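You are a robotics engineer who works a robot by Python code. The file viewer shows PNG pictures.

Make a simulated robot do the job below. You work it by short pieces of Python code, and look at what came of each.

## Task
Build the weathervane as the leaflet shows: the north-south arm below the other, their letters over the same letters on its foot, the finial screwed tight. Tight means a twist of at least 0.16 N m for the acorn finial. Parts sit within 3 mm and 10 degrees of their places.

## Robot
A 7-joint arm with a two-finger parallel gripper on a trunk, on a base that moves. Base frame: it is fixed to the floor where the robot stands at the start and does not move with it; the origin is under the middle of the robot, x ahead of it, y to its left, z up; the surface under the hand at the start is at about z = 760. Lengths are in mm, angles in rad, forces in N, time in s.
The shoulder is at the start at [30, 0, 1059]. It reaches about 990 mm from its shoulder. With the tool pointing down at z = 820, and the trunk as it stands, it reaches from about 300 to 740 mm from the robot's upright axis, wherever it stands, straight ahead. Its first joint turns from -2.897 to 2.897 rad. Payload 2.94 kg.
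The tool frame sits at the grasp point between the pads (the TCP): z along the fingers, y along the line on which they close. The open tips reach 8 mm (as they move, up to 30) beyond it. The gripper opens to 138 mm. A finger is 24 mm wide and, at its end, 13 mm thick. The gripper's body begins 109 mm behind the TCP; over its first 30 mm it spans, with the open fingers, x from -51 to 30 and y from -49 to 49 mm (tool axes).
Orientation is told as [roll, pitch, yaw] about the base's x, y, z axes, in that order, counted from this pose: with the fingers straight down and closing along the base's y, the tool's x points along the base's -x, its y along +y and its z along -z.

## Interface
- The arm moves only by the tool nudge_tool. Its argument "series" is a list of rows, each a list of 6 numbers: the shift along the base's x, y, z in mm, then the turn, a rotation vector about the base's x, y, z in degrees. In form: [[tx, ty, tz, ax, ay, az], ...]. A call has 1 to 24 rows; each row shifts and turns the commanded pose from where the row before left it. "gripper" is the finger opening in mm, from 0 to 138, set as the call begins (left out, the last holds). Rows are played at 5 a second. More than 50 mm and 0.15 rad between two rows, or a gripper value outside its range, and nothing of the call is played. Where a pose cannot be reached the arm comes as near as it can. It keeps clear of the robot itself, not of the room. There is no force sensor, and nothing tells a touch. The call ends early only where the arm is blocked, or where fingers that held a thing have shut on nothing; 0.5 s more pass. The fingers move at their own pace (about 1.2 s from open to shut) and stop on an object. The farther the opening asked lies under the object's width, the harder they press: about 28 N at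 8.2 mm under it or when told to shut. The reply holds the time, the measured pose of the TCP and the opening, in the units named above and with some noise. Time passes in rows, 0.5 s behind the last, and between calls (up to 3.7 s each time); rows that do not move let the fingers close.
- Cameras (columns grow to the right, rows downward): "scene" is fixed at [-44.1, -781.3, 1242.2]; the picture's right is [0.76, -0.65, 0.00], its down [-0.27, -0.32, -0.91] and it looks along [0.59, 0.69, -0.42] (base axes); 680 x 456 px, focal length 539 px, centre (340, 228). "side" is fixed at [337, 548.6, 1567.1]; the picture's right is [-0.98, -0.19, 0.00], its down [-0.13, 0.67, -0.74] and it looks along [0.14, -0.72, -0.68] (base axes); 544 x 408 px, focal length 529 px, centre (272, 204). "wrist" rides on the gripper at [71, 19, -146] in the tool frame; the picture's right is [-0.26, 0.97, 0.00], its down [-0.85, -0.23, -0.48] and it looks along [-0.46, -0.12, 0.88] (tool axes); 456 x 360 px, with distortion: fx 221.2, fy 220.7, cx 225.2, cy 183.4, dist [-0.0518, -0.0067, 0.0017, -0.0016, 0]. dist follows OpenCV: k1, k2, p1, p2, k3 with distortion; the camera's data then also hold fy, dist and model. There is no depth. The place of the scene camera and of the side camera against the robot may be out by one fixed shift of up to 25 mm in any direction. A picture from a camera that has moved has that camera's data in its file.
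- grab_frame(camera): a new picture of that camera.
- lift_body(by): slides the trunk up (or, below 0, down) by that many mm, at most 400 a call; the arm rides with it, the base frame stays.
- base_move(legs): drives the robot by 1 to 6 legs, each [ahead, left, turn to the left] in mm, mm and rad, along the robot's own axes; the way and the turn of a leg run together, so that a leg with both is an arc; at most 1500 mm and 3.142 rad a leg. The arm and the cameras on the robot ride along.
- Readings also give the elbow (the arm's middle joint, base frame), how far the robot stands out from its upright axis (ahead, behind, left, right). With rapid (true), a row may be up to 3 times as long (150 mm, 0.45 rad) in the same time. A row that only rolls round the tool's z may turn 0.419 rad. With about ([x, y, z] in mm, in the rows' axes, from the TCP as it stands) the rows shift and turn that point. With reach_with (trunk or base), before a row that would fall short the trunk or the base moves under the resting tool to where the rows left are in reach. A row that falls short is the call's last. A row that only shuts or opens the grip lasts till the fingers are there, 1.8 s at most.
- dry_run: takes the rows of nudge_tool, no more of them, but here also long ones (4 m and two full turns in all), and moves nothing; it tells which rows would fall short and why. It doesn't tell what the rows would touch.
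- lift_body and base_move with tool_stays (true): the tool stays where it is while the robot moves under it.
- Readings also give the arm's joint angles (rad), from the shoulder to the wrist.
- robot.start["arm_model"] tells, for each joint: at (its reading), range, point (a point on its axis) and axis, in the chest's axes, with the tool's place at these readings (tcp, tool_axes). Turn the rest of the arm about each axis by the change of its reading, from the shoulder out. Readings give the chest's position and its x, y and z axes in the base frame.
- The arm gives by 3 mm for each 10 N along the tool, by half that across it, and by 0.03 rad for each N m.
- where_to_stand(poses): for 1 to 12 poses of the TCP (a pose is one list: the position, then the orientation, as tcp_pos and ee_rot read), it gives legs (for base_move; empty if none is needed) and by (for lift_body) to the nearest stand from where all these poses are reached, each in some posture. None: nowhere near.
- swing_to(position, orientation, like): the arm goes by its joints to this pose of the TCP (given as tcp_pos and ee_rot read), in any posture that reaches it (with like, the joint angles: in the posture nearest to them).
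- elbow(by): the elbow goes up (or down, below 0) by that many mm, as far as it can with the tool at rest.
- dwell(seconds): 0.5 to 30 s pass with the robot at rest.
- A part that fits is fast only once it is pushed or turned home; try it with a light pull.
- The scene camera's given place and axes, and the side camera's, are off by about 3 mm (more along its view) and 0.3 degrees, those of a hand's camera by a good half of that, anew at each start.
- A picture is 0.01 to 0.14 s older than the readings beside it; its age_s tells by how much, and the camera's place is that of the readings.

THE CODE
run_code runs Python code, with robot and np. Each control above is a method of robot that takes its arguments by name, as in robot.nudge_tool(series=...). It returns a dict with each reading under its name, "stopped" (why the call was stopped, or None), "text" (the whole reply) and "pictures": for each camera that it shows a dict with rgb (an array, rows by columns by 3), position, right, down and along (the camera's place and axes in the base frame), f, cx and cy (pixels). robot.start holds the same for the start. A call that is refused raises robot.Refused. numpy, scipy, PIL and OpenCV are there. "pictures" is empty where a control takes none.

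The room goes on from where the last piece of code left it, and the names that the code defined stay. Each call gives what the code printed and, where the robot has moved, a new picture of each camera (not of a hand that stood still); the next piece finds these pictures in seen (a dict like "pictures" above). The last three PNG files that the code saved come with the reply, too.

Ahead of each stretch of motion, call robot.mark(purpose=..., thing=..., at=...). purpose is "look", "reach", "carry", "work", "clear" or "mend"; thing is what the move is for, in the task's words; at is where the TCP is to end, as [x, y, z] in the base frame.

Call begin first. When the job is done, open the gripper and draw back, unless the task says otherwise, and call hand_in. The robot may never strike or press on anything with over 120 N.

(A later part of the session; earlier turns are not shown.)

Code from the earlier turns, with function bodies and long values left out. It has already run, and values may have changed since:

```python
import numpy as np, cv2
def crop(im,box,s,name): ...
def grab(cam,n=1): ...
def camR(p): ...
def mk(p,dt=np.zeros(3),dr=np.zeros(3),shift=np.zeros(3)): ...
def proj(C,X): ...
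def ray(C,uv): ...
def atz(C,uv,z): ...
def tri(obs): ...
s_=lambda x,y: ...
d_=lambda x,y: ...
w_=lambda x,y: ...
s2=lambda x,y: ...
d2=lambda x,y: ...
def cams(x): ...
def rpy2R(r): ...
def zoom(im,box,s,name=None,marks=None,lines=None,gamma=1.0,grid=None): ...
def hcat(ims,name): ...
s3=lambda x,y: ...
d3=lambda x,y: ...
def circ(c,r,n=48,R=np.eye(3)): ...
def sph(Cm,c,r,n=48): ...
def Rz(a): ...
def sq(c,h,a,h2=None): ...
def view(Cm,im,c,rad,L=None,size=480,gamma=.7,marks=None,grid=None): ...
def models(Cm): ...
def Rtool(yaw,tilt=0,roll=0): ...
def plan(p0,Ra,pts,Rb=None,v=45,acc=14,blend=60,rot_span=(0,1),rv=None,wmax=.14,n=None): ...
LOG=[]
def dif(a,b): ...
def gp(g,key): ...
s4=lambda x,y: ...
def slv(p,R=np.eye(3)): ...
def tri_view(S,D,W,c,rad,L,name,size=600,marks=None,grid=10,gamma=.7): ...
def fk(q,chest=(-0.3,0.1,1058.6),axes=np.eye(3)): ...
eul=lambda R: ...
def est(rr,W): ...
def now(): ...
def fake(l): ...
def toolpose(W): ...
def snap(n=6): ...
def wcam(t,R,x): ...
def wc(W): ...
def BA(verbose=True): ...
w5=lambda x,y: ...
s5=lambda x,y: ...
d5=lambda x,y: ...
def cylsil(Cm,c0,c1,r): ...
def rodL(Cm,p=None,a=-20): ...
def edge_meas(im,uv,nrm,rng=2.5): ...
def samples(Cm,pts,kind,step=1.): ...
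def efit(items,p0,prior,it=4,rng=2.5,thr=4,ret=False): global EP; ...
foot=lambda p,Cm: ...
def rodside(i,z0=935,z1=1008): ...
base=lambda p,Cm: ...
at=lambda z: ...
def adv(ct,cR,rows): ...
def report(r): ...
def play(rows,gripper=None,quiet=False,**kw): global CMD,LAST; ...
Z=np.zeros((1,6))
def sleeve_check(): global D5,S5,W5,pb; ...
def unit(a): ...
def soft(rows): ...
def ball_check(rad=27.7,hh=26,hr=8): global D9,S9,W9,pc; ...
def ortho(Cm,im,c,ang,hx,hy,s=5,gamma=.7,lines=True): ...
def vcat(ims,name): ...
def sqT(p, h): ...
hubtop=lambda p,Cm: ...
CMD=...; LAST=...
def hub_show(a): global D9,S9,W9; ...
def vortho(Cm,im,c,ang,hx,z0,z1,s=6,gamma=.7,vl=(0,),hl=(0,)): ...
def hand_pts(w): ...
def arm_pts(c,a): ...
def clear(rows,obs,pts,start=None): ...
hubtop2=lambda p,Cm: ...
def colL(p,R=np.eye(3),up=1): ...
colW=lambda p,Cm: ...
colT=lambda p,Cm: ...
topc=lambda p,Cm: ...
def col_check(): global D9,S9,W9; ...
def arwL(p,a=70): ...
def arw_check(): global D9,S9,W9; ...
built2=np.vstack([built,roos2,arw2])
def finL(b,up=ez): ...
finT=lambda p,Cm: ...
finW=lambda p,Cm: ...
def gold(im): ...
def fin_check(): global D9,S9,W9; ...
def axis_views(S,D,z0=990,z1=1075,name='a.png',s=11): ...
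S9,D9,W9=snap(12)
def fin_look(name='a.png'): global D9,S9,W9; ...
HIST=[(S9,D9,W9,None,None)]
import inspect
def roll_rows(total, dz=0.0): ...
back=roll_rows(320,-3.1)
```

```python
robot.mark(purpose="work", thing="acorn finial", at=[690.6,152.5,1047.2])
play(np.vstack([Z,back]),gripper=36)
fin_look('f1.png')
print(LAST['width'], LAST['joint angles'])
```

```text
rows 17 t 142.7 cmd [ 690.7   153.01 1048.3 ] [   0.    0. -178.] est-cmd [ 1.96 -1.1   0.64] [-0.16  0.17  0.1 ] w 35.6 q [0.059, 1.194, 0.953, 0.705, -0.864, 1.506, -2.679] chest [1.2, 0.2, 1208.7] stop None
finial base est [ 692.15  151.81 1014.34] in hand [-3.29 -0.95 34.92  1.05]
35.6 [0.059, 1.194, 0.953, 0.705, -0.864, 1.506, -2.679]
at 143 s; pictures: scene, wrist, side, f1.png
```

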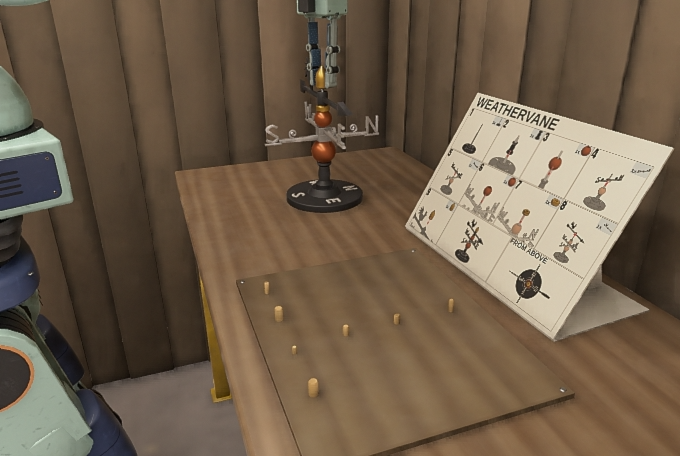

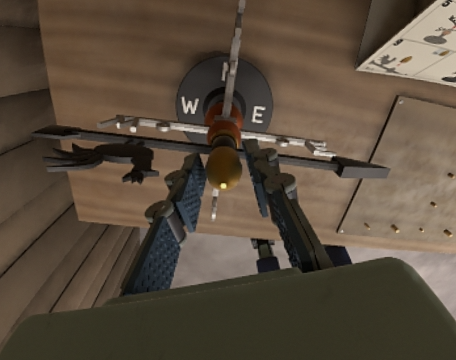

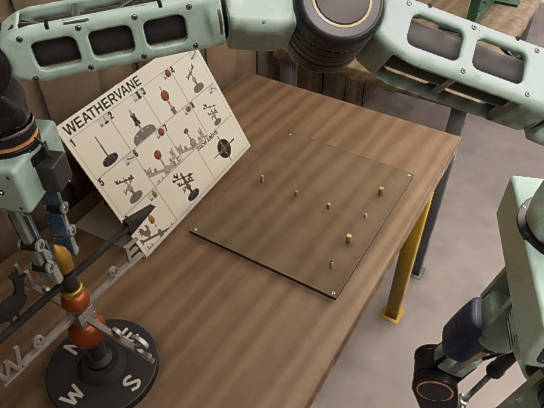

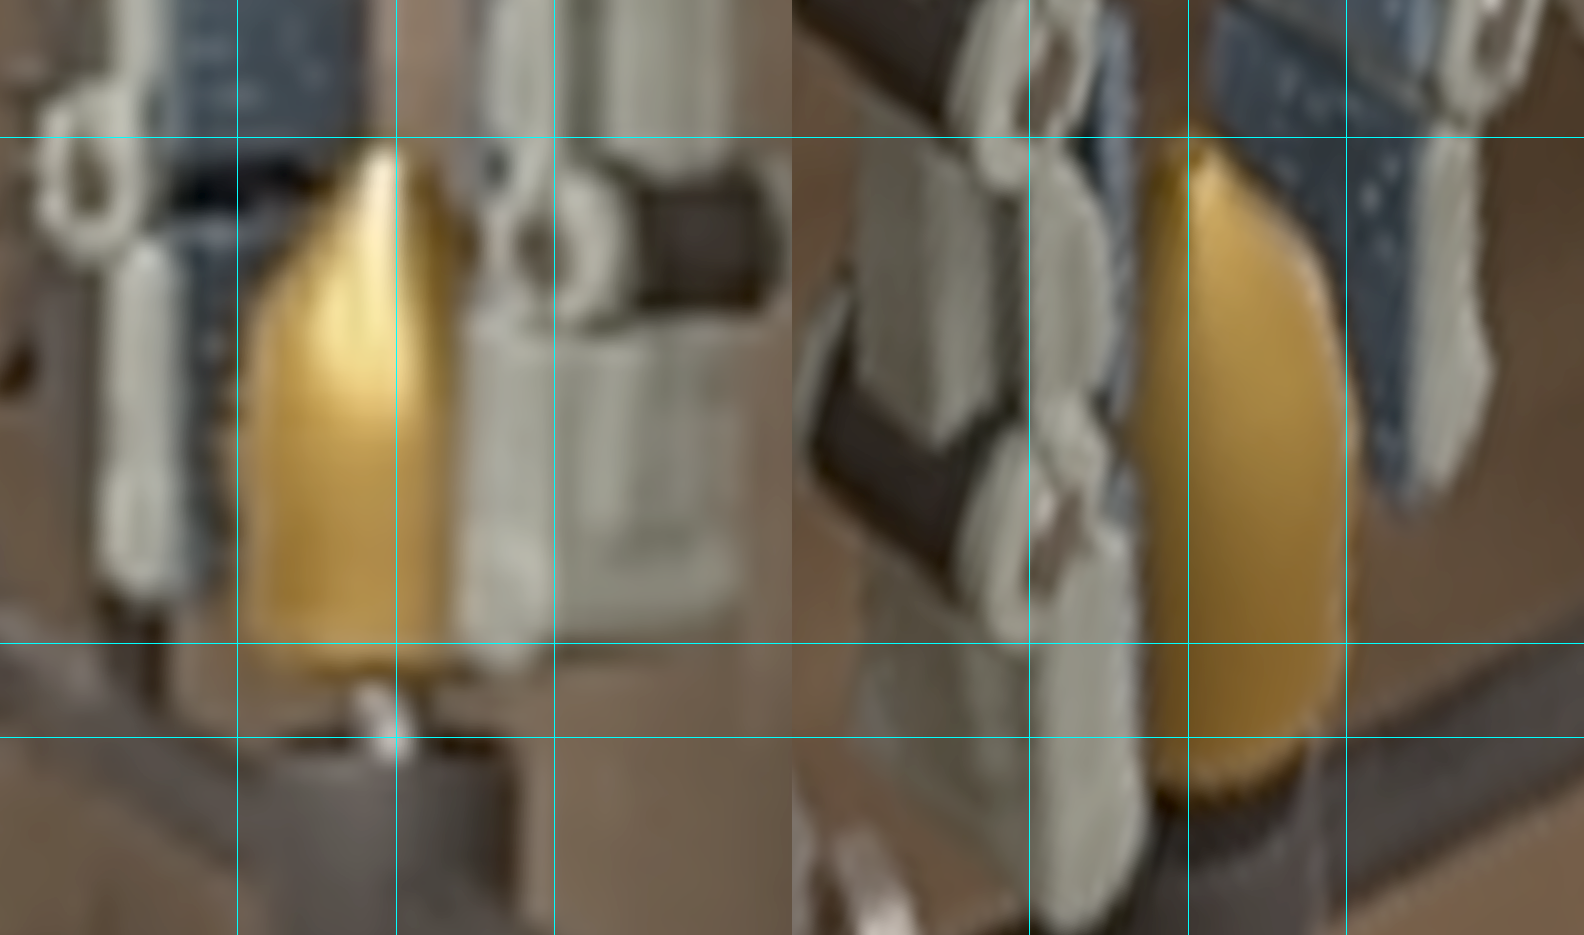

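```python
for r,L_,c_ in LOG[-9:]:
    print(L_['time'], len(r), 'sum',np.round(r.sum(0),2),'cmd',np.round(c_[0],2), 'tcp',L_['tcp_pos'],L_['ee_rot'],L_['joint angles'],L_['width'])
for h in HIST:
    S_,D_,W_,c_,L_=h
    print(None if L_ is None else L_['time'], None if c_ is None else np.round(c_[0],2), 'est',np.round(W_['pose'][0],2))
print(LAST['text'])
```

```text
129.9 18 sum [314.01 299.09 256.     0.    -0.    54.  ] cmd [ 690.6   153.61 1057.1 ] tcp [692.9, 152.7, 1057.7] [-0.004, -0.003, -3.111] [0.056, 1.183, 0.951, 0.691, -0.852, 1.52, -2.683] 28.4
131.2 5 sum [ -0.5   0.  -10.    0.    0.    0. ] cmd [ 690.1   153.61 1047.1 ] tcp [690.3, 153.1, 1050.1] [0.0, -0.007, -3.11] [0.061, 1.189, 0.948, 0.712, -0.852, 1.504, -2.674] 28.4
132.1 4 sum [ 1.   0.2 -1.   0.   0.   0. ] cmd [ 691.1   153.81 1046.1 ] tcp [690.4, 153.2, 1050.1] [0.002, -0.007, -3.11] [0.059, 1.189, 0.946, 0.709, -0.852, 1.506, -2.674] 28.4
133.7 6 sum [  0.   0.   0.   0.   0. -90.] cmd [ 691.1   153.81 1046.1 ] tcp [690.4, 153.2, 1049.8] [0.002, -0.002, 1.609] [0.019, 1.14, 0.757, 0.721, -0.677, 1.452, -1.154] 28.4
134.9 4 sum [  1.    0.5   0.    0.    0.  -50. ] cmd [ 692.1   154.31 1046.1 ] tcp [690.5, 153.2, 1049.6] [0.005, 0.0, 0.74] [-0.007, 1.119, 0.66, 0.721, -0.588, 1.431, -0.312] 28.4
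136.4 6 sum [ -1.4  -0.6  -0.5   0.    0.  -90. ] cmd [ 690.7   153.71 1045.6 ] tcp [690.7, 150.9, 1048.7] [0.002, 0.0, -0.836] [-0.075, 1.075, 0.433, 0.731, -0.384, 1.391, 1.199] 28.4
138.0 6 sum [  0.   0.   0.   0.   0. -90.] cmd [ 690.7   153.71 1045.6 ] tcp [690.7, 151.0, 1048.4] [-0.002, -0.002, -2.407] [-0.155, 1.056, 0.202, 0.726, -0.18, 1.374, 2.698] 28.4
138.6 2 sum [ 0.  -0.7  5.8  0.   0.   0. ] cmd [ 690.7   153.01 1051.4 ] tcp [690.7, 151.0, 1048.4] [-0.002, -0.002, -2.409] [-0.155, 1.049, 0.201, 0.737, -0.178, 1.37, 2.7] 28.4
142.7 17 sum [  0.    0.   -3.1   0.    0.  320. ] cmd [ 690.7   153.01 1048.3 ] tcp [691.9, 152.2, 1049.3] [0.002, -0.002, -3.105] [0.059, 1.194, 0.953, 0.705, -0.864, 1.506, -2.679] 35.6
None None est [ 690.36  152.3  1049.54]
132.1 [ 691.1   153.81 1046.1 ] est [ 690.43  152.2  1049.77]
133.7 [ 691.1   153.81 1046.1 ] est [ 690.04  151.9  1049.65]
134.9 [ 692.1   154.31 1046.1 ] est [ 690.07  152.04 1049.38]
136.4 [ 690.7   153.71 1045.6 ] est [ 690.15  151.67 1049.3 ]
138.0 [ 690.7   153.71 1045.6 ] est [ 689.9   151.19 1048.96]
138.6 [ 690.7   153.01 1051.4 ] est [ 690.42  151.6  1048.74]
138.6 [ 690.7   153.01 1051.4 ] est [ 690.42  151.6  1048.74]
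142.7 [ 690.7   153.01 1048.3 ] est [ 692.66  151.92 1048.94]
time: 142.7
tcp_pos: [691.9, 152.2, 1049.3]
ee_rot: [0.002, -0.002, -3.105]
width: 35.6
joint angles: [0.059, 1.194, 0.953, 0.705, -0.864, 1.506, -2.679]
elbow: [372.9, 9.0, 1323.7]
joints allow a turn about the tool's z of: [5.934, -0.349]
trunk travel left (down, up): [-429.0, 25.0]
robot x, y, heading: [1.5, 1.9, 0.0]
stands out: [791.0, 283.0, 283.0, 283.0]
chest position: [1.2, 0.2, 1208.7]
chest axes: [[1.0, 0.0, 0.0001], [0.0, 1.0, 0.0], [-0.0001, 0.0, 1.0]]
at 143 s; pictures: none, as the robot has not moved
```

```python
play(np.array([[-1.8,0.4,0,0,0,0.]]))
fin_look('f2.png')
```

```text
rows 1 t 143.3 cmd [ 688.9   153.41 1048.3 ] [   0.    0. -178.] est-cmd [ 2.53 -0.89  0.24] [-0.08  0.17 -0.13] w 35.6 q [0.063, 1.19, 0.953, 0.717, -0.862, 1.501, -2.669] chest [1.3, 0.2, 1208.7] stop None
finial base est [ 690.93  152.46 1013.94] in hand [-2.3   0.19 34.95  1.04]
at 143 s; pictures: scene, wrist, side, f2.png
```

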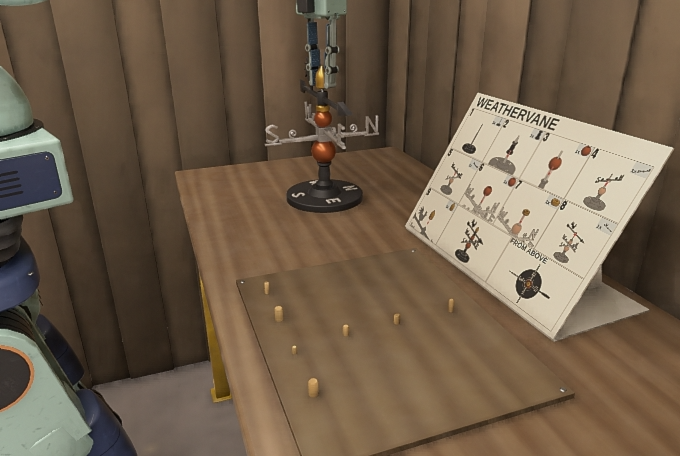

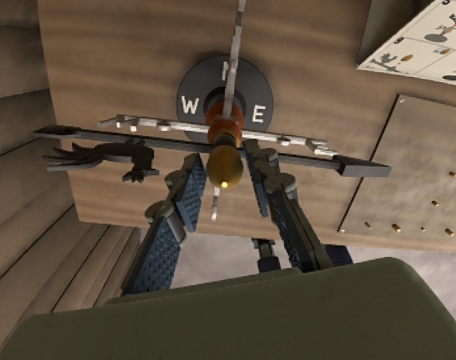

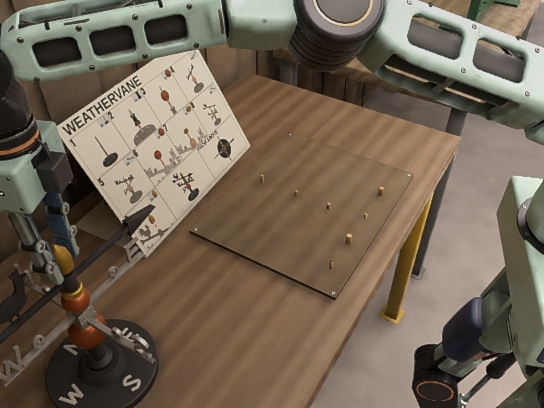

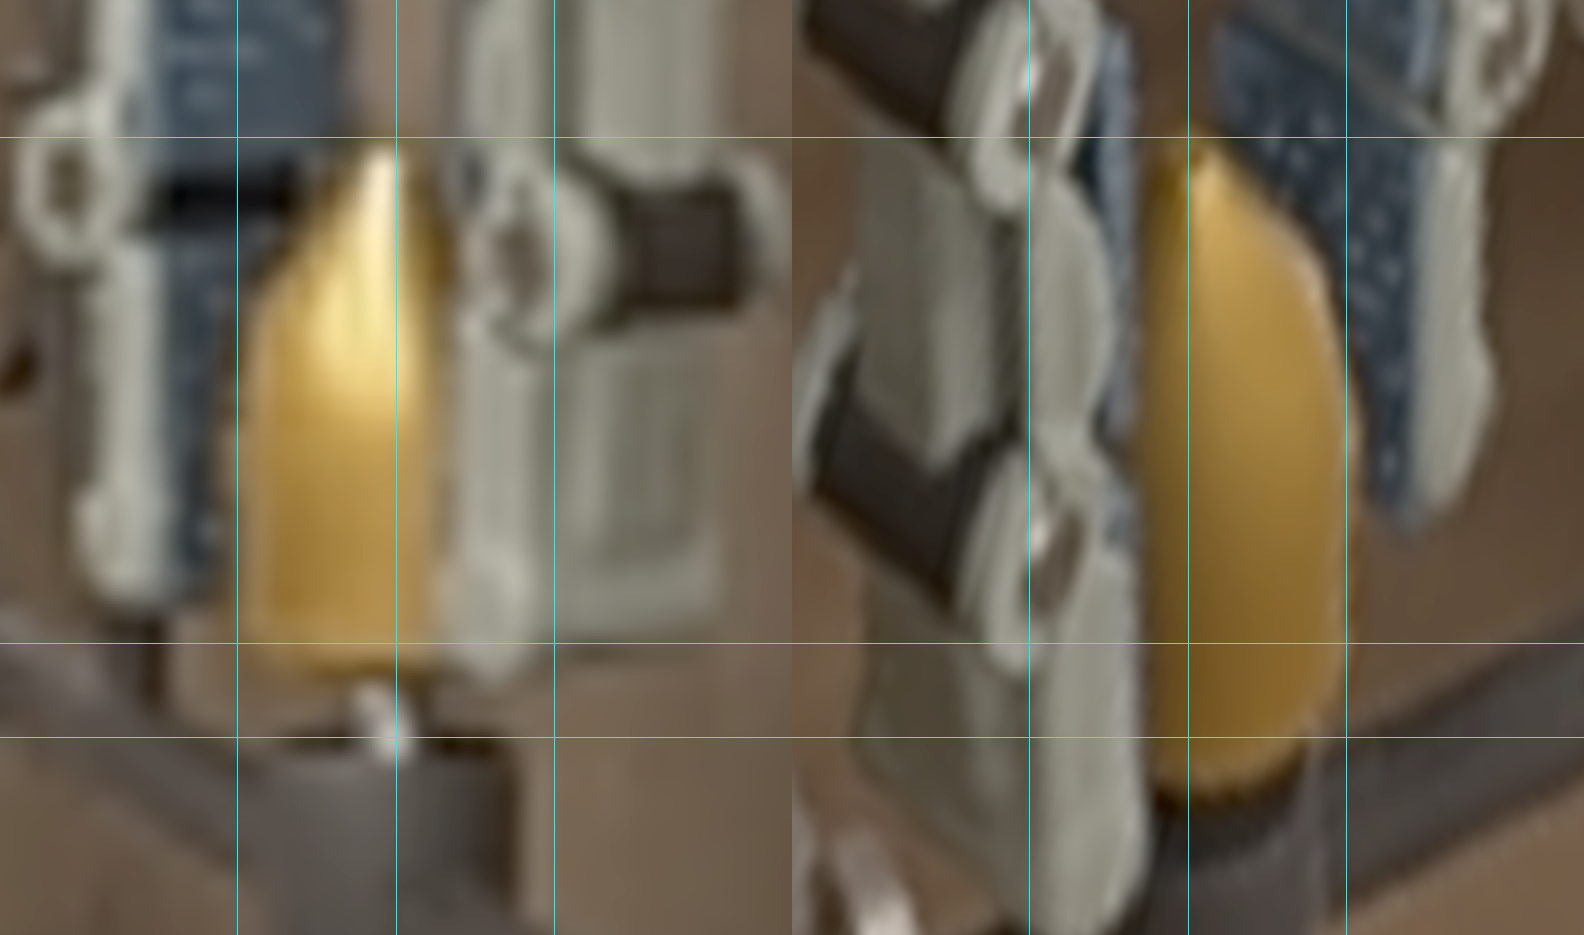

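```python
import cv2
def pshift(A,B,box):
    x0,y0,x1,y1=box
    a=np.asarray(A['rgb'],np.float32)[y0:y1,x0:x1].mean(2); b=np.asarray(B['rgb'],np.float32)[y0:y1,x0:x1].mean(2)
    M=np.eye(2,3,dtype=np.float32)
    try:
        cc,M=cv2.findTransformECC(a,b,M,cv2.MOTION_TRANSLATION,(3,100,1e-6),None,1)
        return np.round([M[0,2],M[1,2],cc],2)
    except Exception as e: return 'lost'
S_ref,D_ref=HIST[-3][0],HIST[-3][1]
def still():
    print('foot W/S letters (side px)',pshift(D_ref,D9,(55,370,145,406)),' S letter (scene px)',pshift(S_ref,S9,(260,120,300,150)),' N letter',pshift(S_ref,S9,(345,112,385,140)),' arrow head (side px)',pshift(D_ref,D9,(110,195,160,240)))
still()
robot.mark(purpose="work", thing="acorn finial", at=[690.3,152.0,1047.3])
r=roll_rows(-160,-0.9); r[0,0]=1.0
play(np.vstack([Z,r]),gripper=25.5)
fin_look('f3.png'); still()
```

```text
foot W/S letters (side px) [-0.    0.02  1.  ]  S letter (scene px) [-0.03 -0.01  1.  ]  N letter [0.01 0.01 1.  ]  arrow head (side px) [ 0.01 -0.    1.  ]
rows 10 t 145.9 cmd [ 689.9   153.41 1047.4 ] [ 0.  0. 22.] est-cmd [ 0.38 -0.51  0.31] [-0.18 -0.07 -0.09] w 29.0 q [-0.021, 1.1, 0.604, 0.745, -0.541, 1.407, 0.04] chest [0.4, 0.9, 1209.1] stop None
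finial base est [ 690.69  152.94 1013.11] in hand [-1.73 -0.39 34.89  1.06]
foot W/S letters (side px) [-0.01  0.01  1.  ]  S letter (scene px) [-0.02 -0.01  1.  ]  N letter [0.03 0.03 1.  ]  arrow head (side px) [ 0.   -0.01  1.  ]
at 146 s; pictures: scene, wrist, side, f3.png
```

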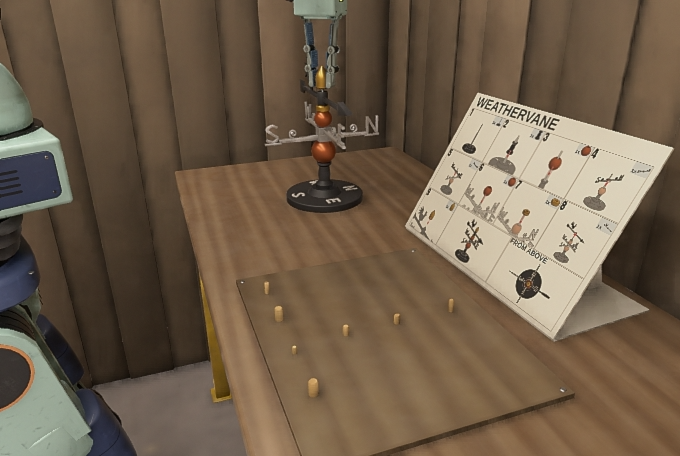

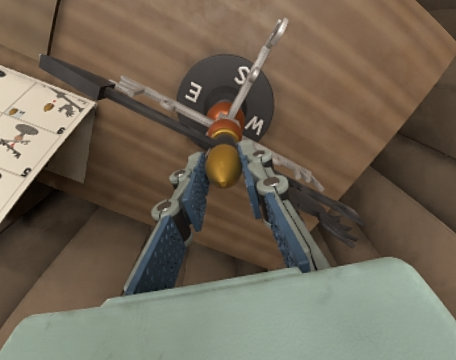

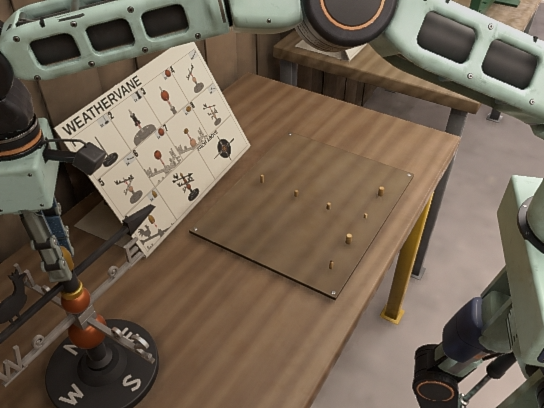

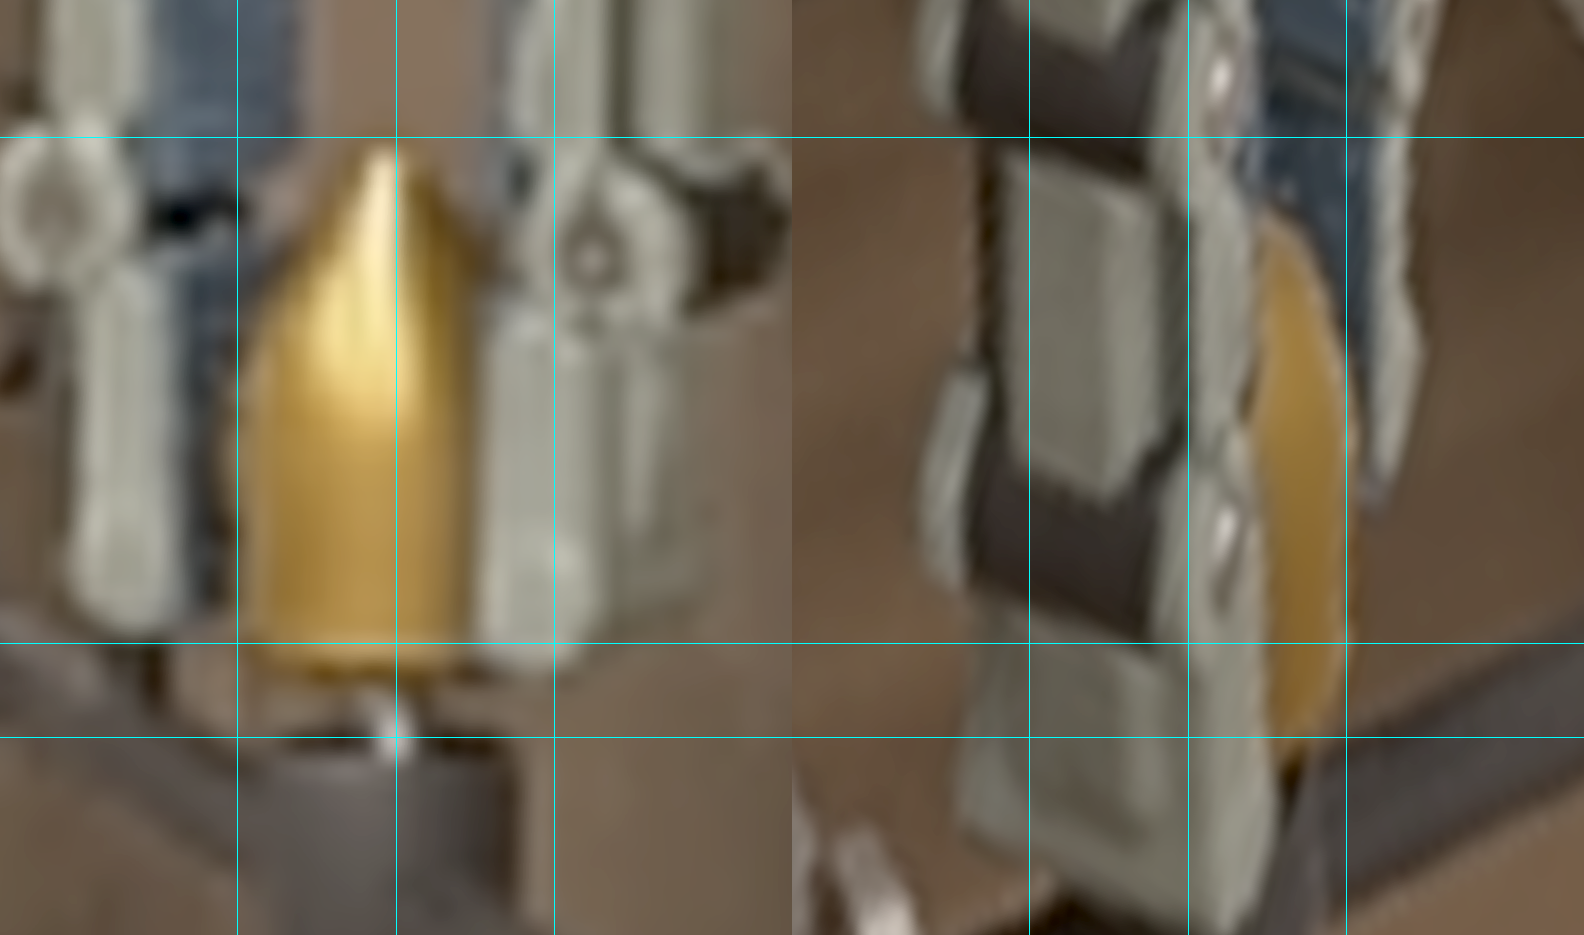

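```python
def fin_z(S):
    # sink of the finial against the reference picture, from its highlight (scene camera)
    o=pshift(S_ref,S,(317,62,326,82))
    return o
print('before',fin_z(S9))
r=roll_rows(-160,-0.6); r[0,0]=0.4
play(r)
fin_look('f4.png'); still(); print('finial px',fin_z(S9))
```

```text
before [-0.07  0.21  0.98]
rows 9 t 148.2 cmd [ 690.3   153.41 1046.8 ] [   0.    0. -138.] est-cmd [ 0.12 -1.47  0.03] [ 0.14  0.14 -0.18] w 29.0 q [-0.155, 1.056, 0.199, 0.73, -0.173, 1.37, 2.702] chest [-0.1, -0.7, 1208.0] stop None
finial base est [ 690.03  151.77 1012.23] in hand [-1.21 -0.42 34.97  1.05]
foot W/S letters (side px) [-0.01  0.    1.  ]  S letter (scene px) [-0.   -0.01  1.  ]  N letter [0.   0.01 1.  ]  arrow head (side px) [-0. -0.  1.]
finial px [0.02 0.56 1.  ]
at 148 s; pictures: scene, wrist, side, f4.png
```

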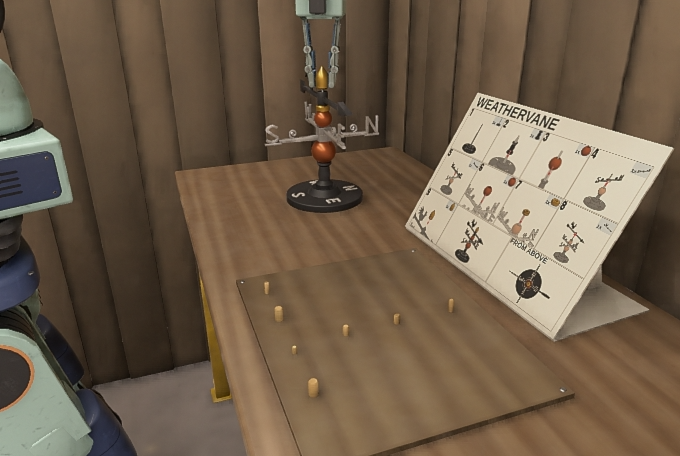

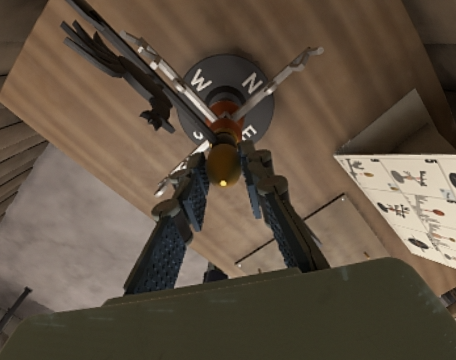

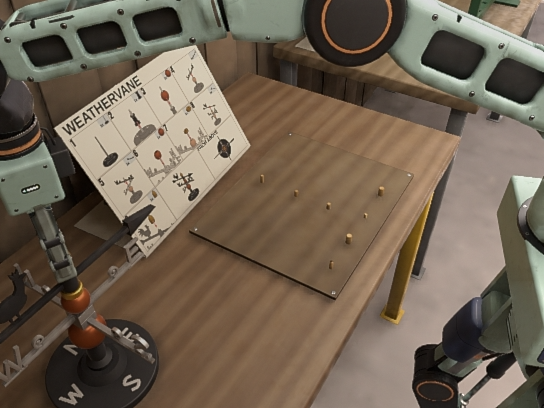

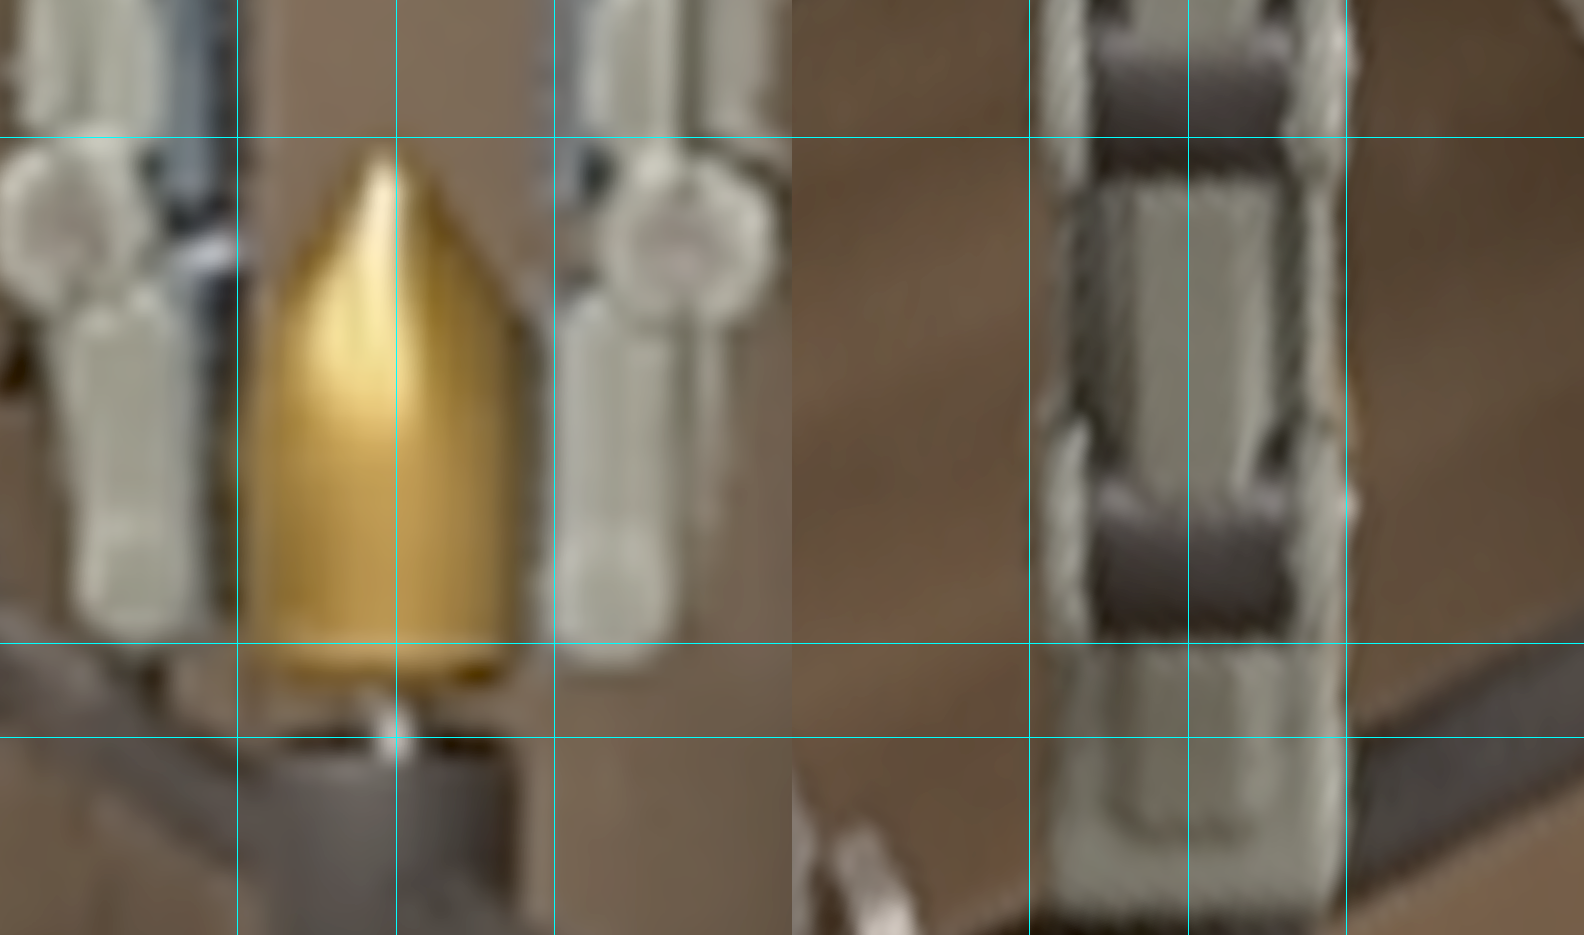

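```python
def stroke(grip=25.5, dz=-1.0, total=-320):
    robot.mark(purpose="work", thing="acorn finial", at=[690.3,152.0,round(float(CMD[0][2])+dz,1)])
    b=roll_rows(320); b[0,0]=-0.9; b[-1,0]=-1.2; b[0,1]=-0.2
    play(np.vstack([Z,b]),gripper=36)
    if LAST['stopped']: return
    fin_look('g.png'); print('   finial px',fin_z(S9))
    r=roll_rows(total,dz); r[0,0]=1.7; r[-1,0]=0.4; r[0,1]=0.2
    play(np.vstack([Z,r]),gripper=grip)
    fin_look('g.png'); still(); print('   finial px',fin_z(S9), LAST['ee_rot'])
stroke()
```

```text
rows 17 t 152.3 cmd [ 688.2   153.21 1046.8 ] [   0.    0. -178.] est-cmd [ 1.27 -1.63  0.28] [-0.26 -0.03  0.2 ] w 36.1 q [0.075, 1.183, 0.96, 0.749, -0.869, 1.487, -2.66] chest [0.3, -0.5, 1208.5] stop None
finial base est [ 689.09  151.41 1012.49] in hand [-0.34 -0.47 34.98  1.05]
   finial px [-0.18  0.38  0.81]
rows 17 t 156.4 cmd [ 690.3   153.41 1045.8 ] [   0.    0. -138.] est-cmd [ 0.05 -1.75 -0.39] [-0.07  0.09 -0.23] w 28.5 q [-0.152, 1.058, 0.209, 0.733, -0.187, 1.367, 2.707] chest [-0.4, -0.8, 1208.8] stop None
finial base est [ 689.99  151.35 1010.81] in hand [-1.42 -0.5  34.96  1.05]
foot W/S letters (side px) [-0.02  0.01  1.  ]  S letter (scene px) [-0.01 -0.01  1.  ]  N letter [0.02 0.02 1.  ]  arrow head (side px) [-0.02 -0.02  1.  ]
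   finial px [0.03 1.01 0.99] [0.0, -0.001, -2.413]
at 156 s; pictures: scene, wrist, side, g.png
```

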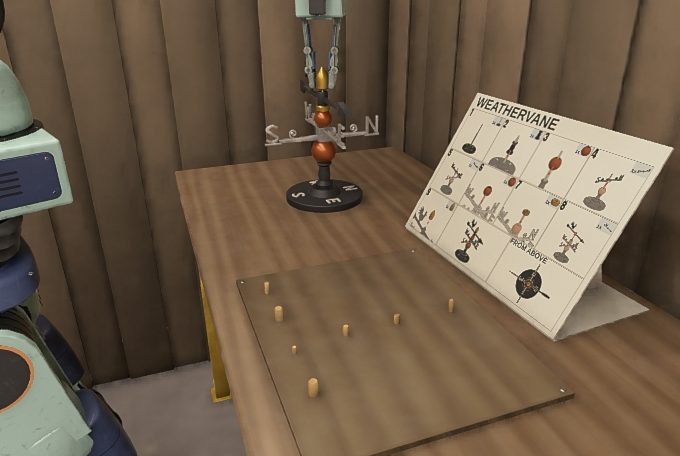

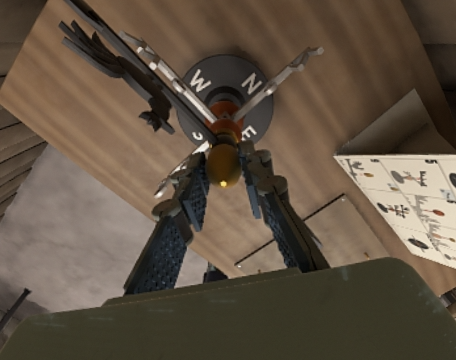

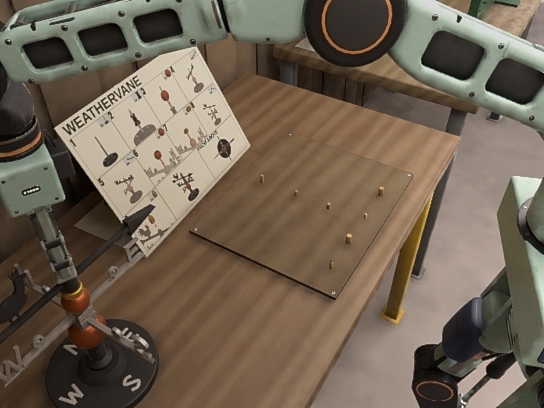

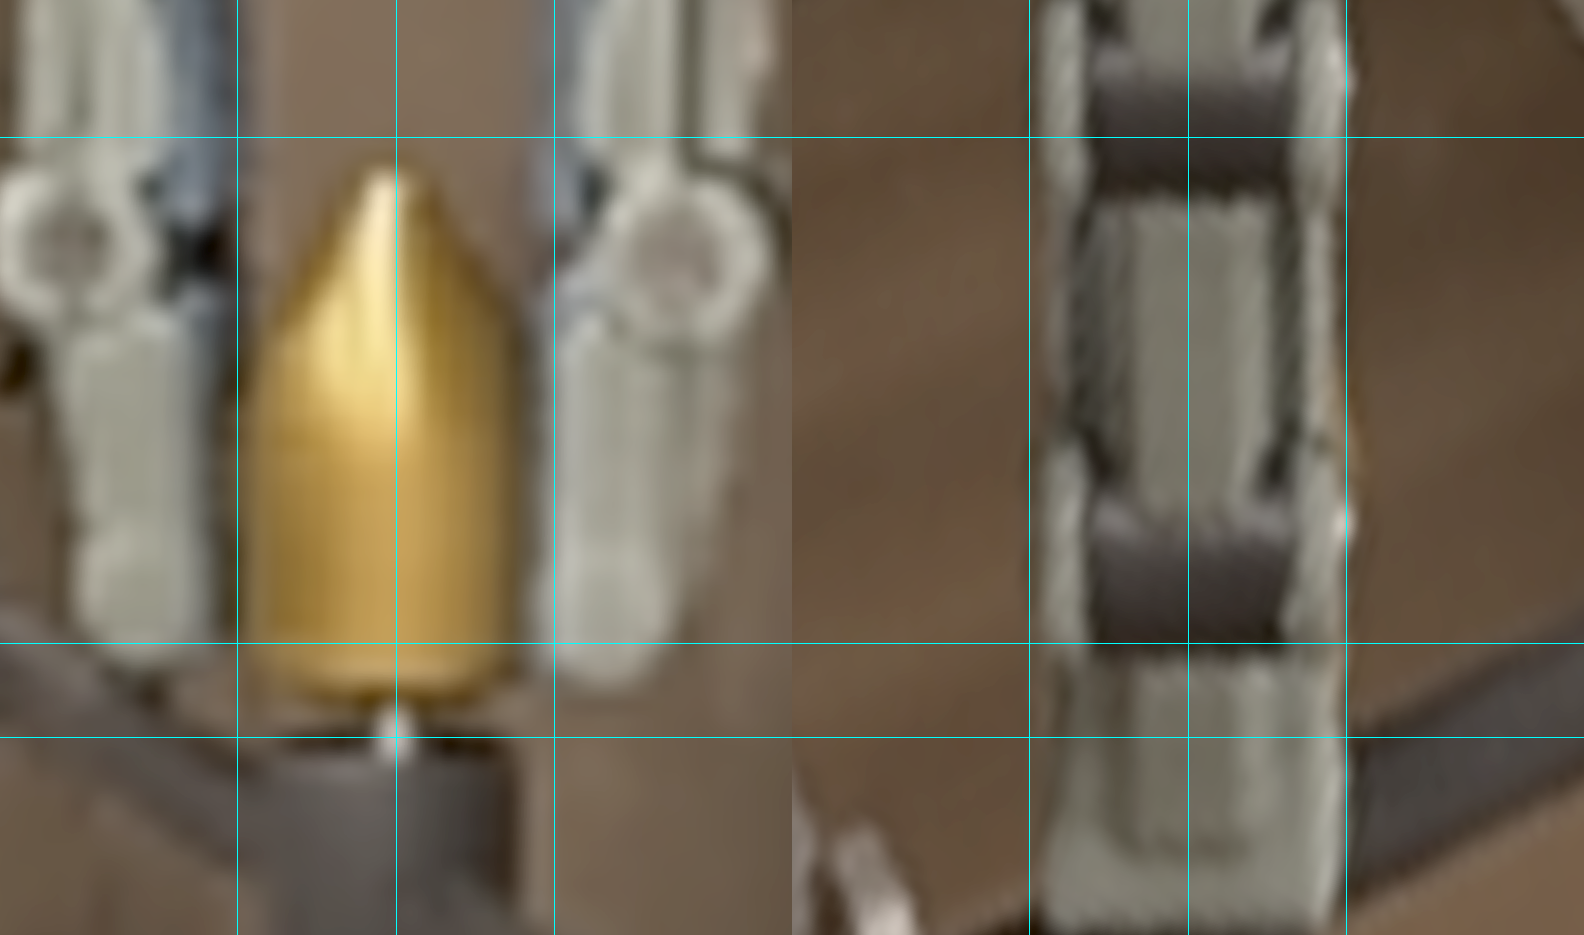

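```python
stroke(dz=-0.9)
```

```text
rows 17 t 160.4 cmd [ 688.2   153.21 1045.8 ] [   0.    0. -178.] est-cmd [ 1.58 -0.45 -0.51] [-0.01  0.31  0.32] w 35.8 q [0.066, 1.189, 0.946, 0.728, -0.853, 1.492, -2.676] chest [-0.5, -0.0, 1207.9] stop None
finial base est [ 689.2   152.74 1010.69] in hand [-0.97  0.06 34.97  1.05]
   finial px [-0.1   0.85  0.85]
rows 17 t 164.4 cmd [ 690.3   153.41 1044.9 ] [   0.    0. -138.] est-cmd [-0.07 -1.53  0.05] [0.04 0.48 0.03] w 29.0 q [-0.157, 1.065, 0.195, 0.716, -0.171, 1.381, 2.695] chest [-0.2, -0.1, 1207.7] stop None
finial base est [ 689.64  151.64 1010.36] in hand [-0.8  -0.45 34.96  1.04]
foot W/S letters (side px) [-0.02  0.01  1.  ]  S letter (scene px) [-0.02 -0.01  1.  ]  N letter [0.02 0.02 1.  ]  arrow head (side px) [-0.02 -0.02  1.  ]
   finial px [0.15 1.64 0.99] [-0.006, -0.005, -2.408]
at 164 s; pictures: scene, wrist, side, g.png
```

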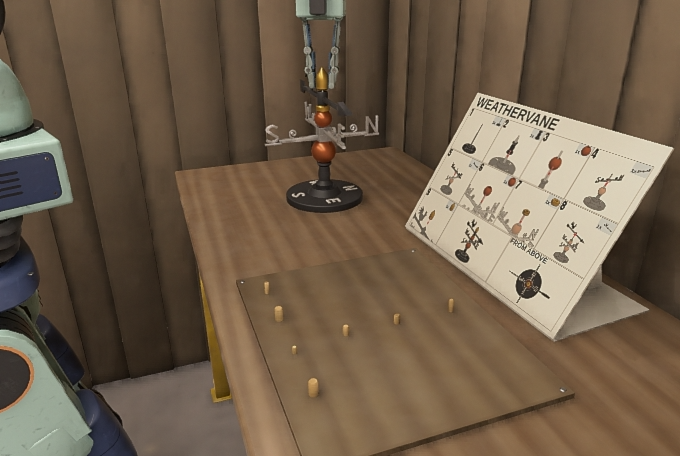

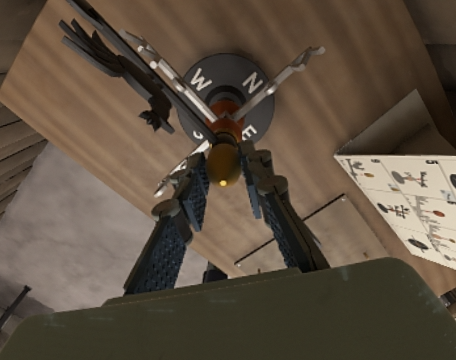

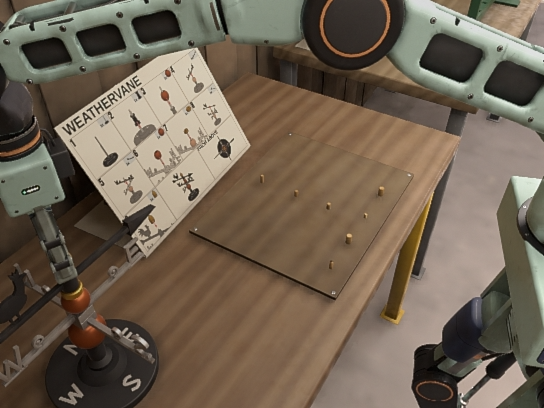

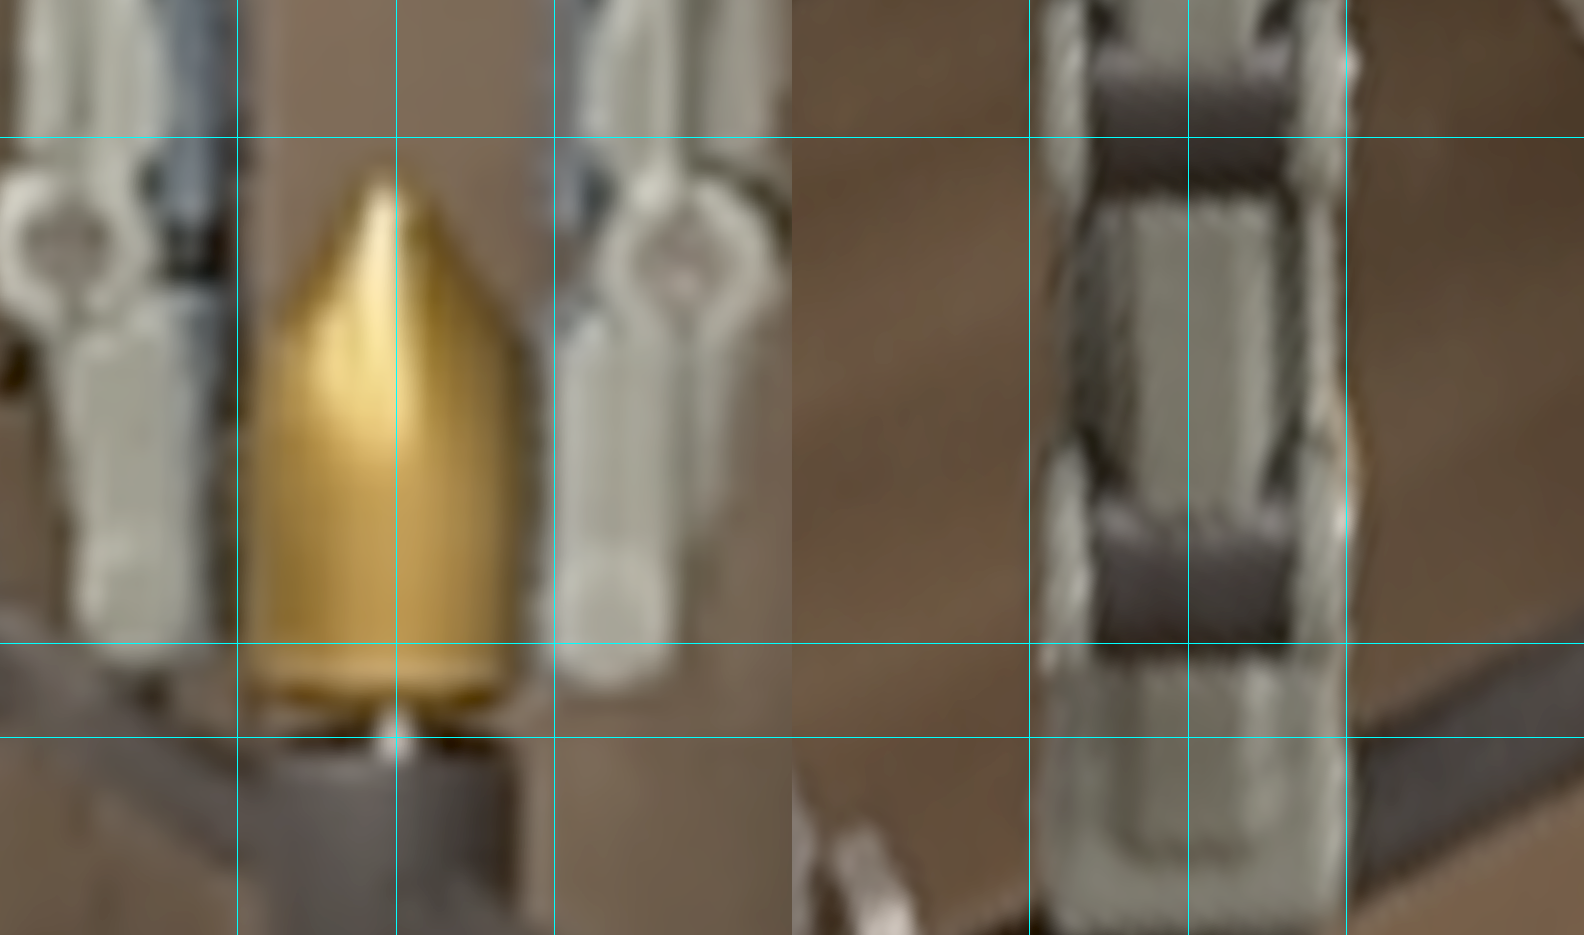

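```python
stroke(dz=-1.0)
```

```text
rows 17 t 168.5 cmd [ 688.2   153.21 1044.9 ] [   0.    0. -178.] est-cmd [ 0.17 -0.77  1.98] [-0.04  0.05  0.19] w 36.4 q [0.082, 1.19, 0.983, 0.75, -0.888, 1.492, -2.656] chest [-1.4, 0.3, 1209.7] stop None
finial base est [ 687.93  152.4  1012.28] in hand [ 0.46 -0.6  34.98  1.05]
   finial px [-0.11  1.31  0.82]
rows 17 t 172.5 cmd [ 690.3   153.41 1043.9 ] [   0.    0. -138.] est-cmd [-0.3  -0.51  0.75] [ 0.09  0.27 -0.13] w 28.4 q [-0.14, 1.063, 0.246, 0.731, -0.216, 1.37, 2.717] chest [-0.1, 0.7, 1208.6] stop None
finial base est [ 689.54  152.69 1010.05] in hand [-0.9  -0.37 35.    1.04]
foot W/S letters (side px) [-0.02  0.    1.  ]  S letter (scene px) [-0.02 -0.03  1.  ]  N letter [0.   0.03 1.  ]  arrow head (side px) [-0.02 -0.02  1.  ]
   finial px [0.11 2.09 0.99] [-0.003, -0.001, -2.411]
at 172 s; pictures: scene, wrist, side, g.png
```

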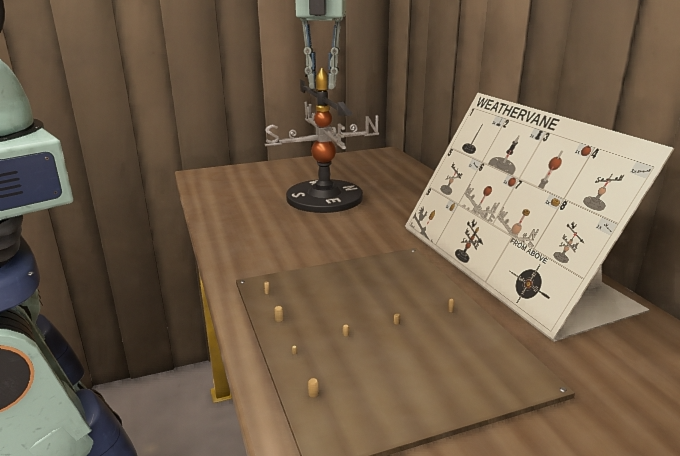

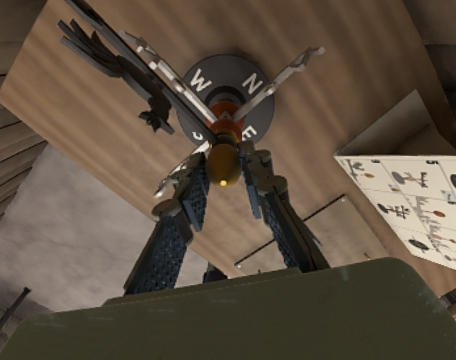

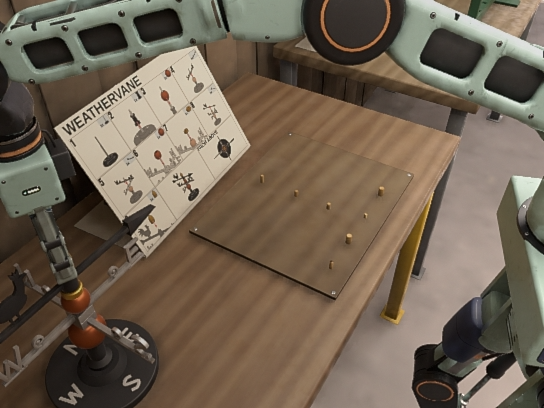

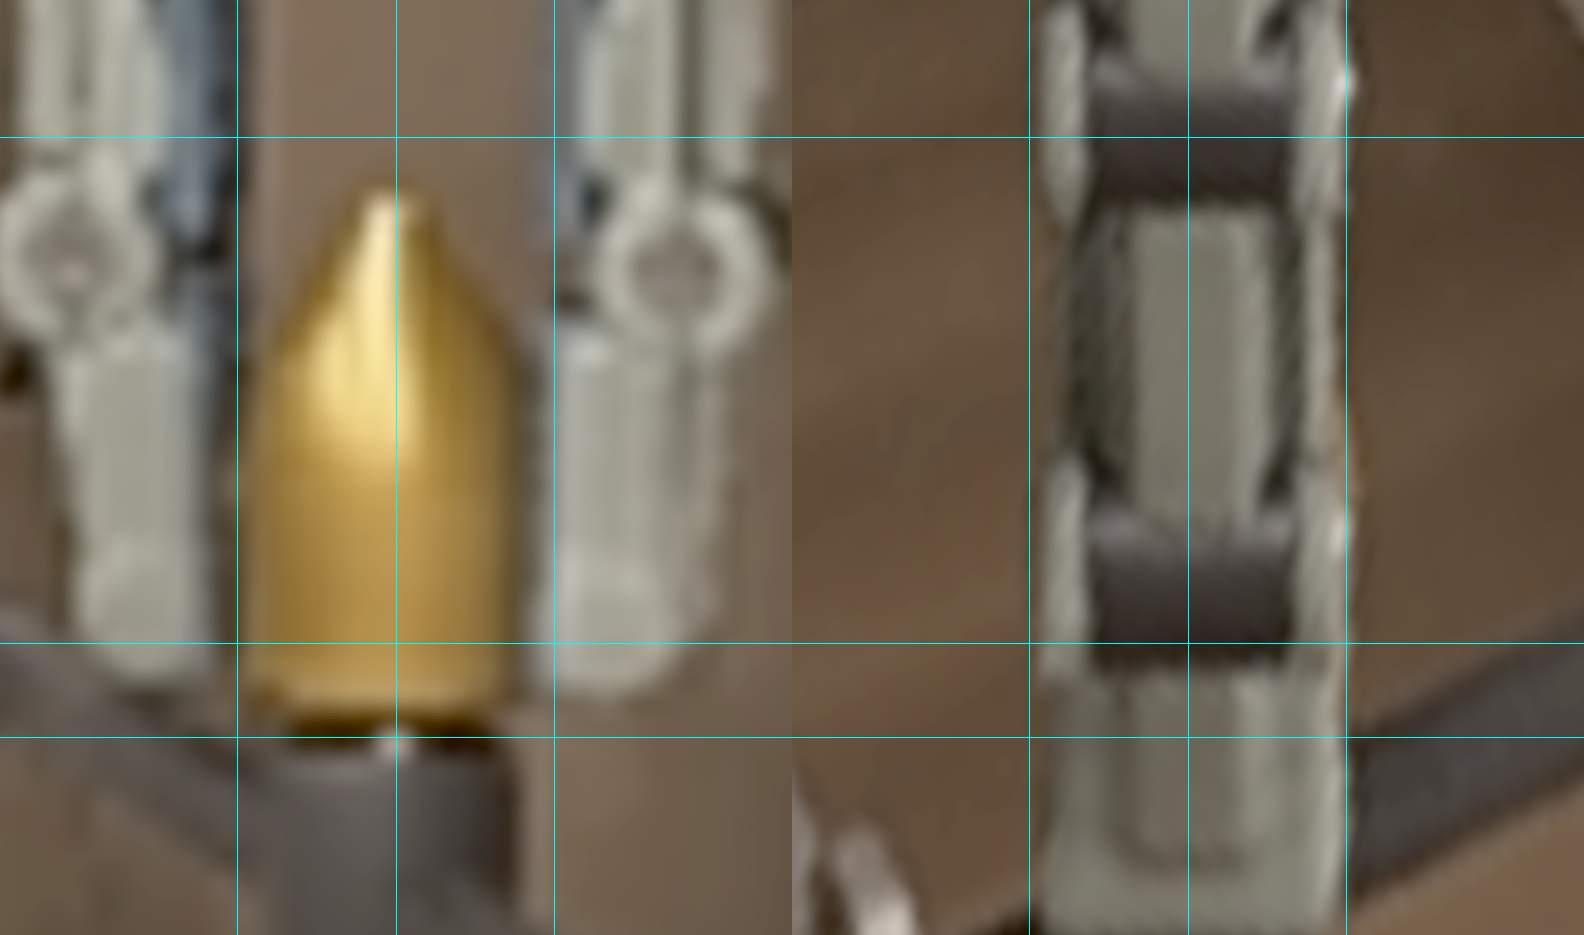

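```python
stroke(dz=-1.0)
```

```text
rows 17 t 176.5 cmd [ 688.2   153.21 1043.9 ] [   0.    0. -178.] est-cmd [ 1.24 -1.24  0.96] [-0.04  0.03  0.39] w 35.5 q [0.089, 1.199, 1.004, 0.752, -0.908, 1.494, -2.655] chest [0.1, 1.0, 1209.1] stop None
finial base est [ 689.02  151.93 1010.26] in hand [-0.13 -1.44 35.01  1.05]
   finial px [-0.03  1.99  0.86]
rows 17 t 180.5 cmd [ 690.3   153.41 1042.9 ] [   0.    0. -138.] est-cmd [0.57 0.27 1.28] [0.03 0.14 0.31] w 28.4 q [-0.159, 1.059, 0.192, 0.731, -0.169, 1.365, 2.693] chest [0.2, 1.1, 1209.1] stop None
finial base est [ 690.49  153.43 1009.58] in hand [-1.96 -0.55 34.93  1.05]
foot W/S letters (side px) [-0.04 -0.    1.  ]  S letter (scene px) [-0.02 -0.02  1.  ]  N letter [0.03 0.   1.  ]  arrow head (side px) [-0.01 -0.01  1.  ]
   finial px [0.13 2.33 0.97] [-0.001, -0.001, -2.403]
at 181 s; pictures: scene, wrist, side, g.png
```

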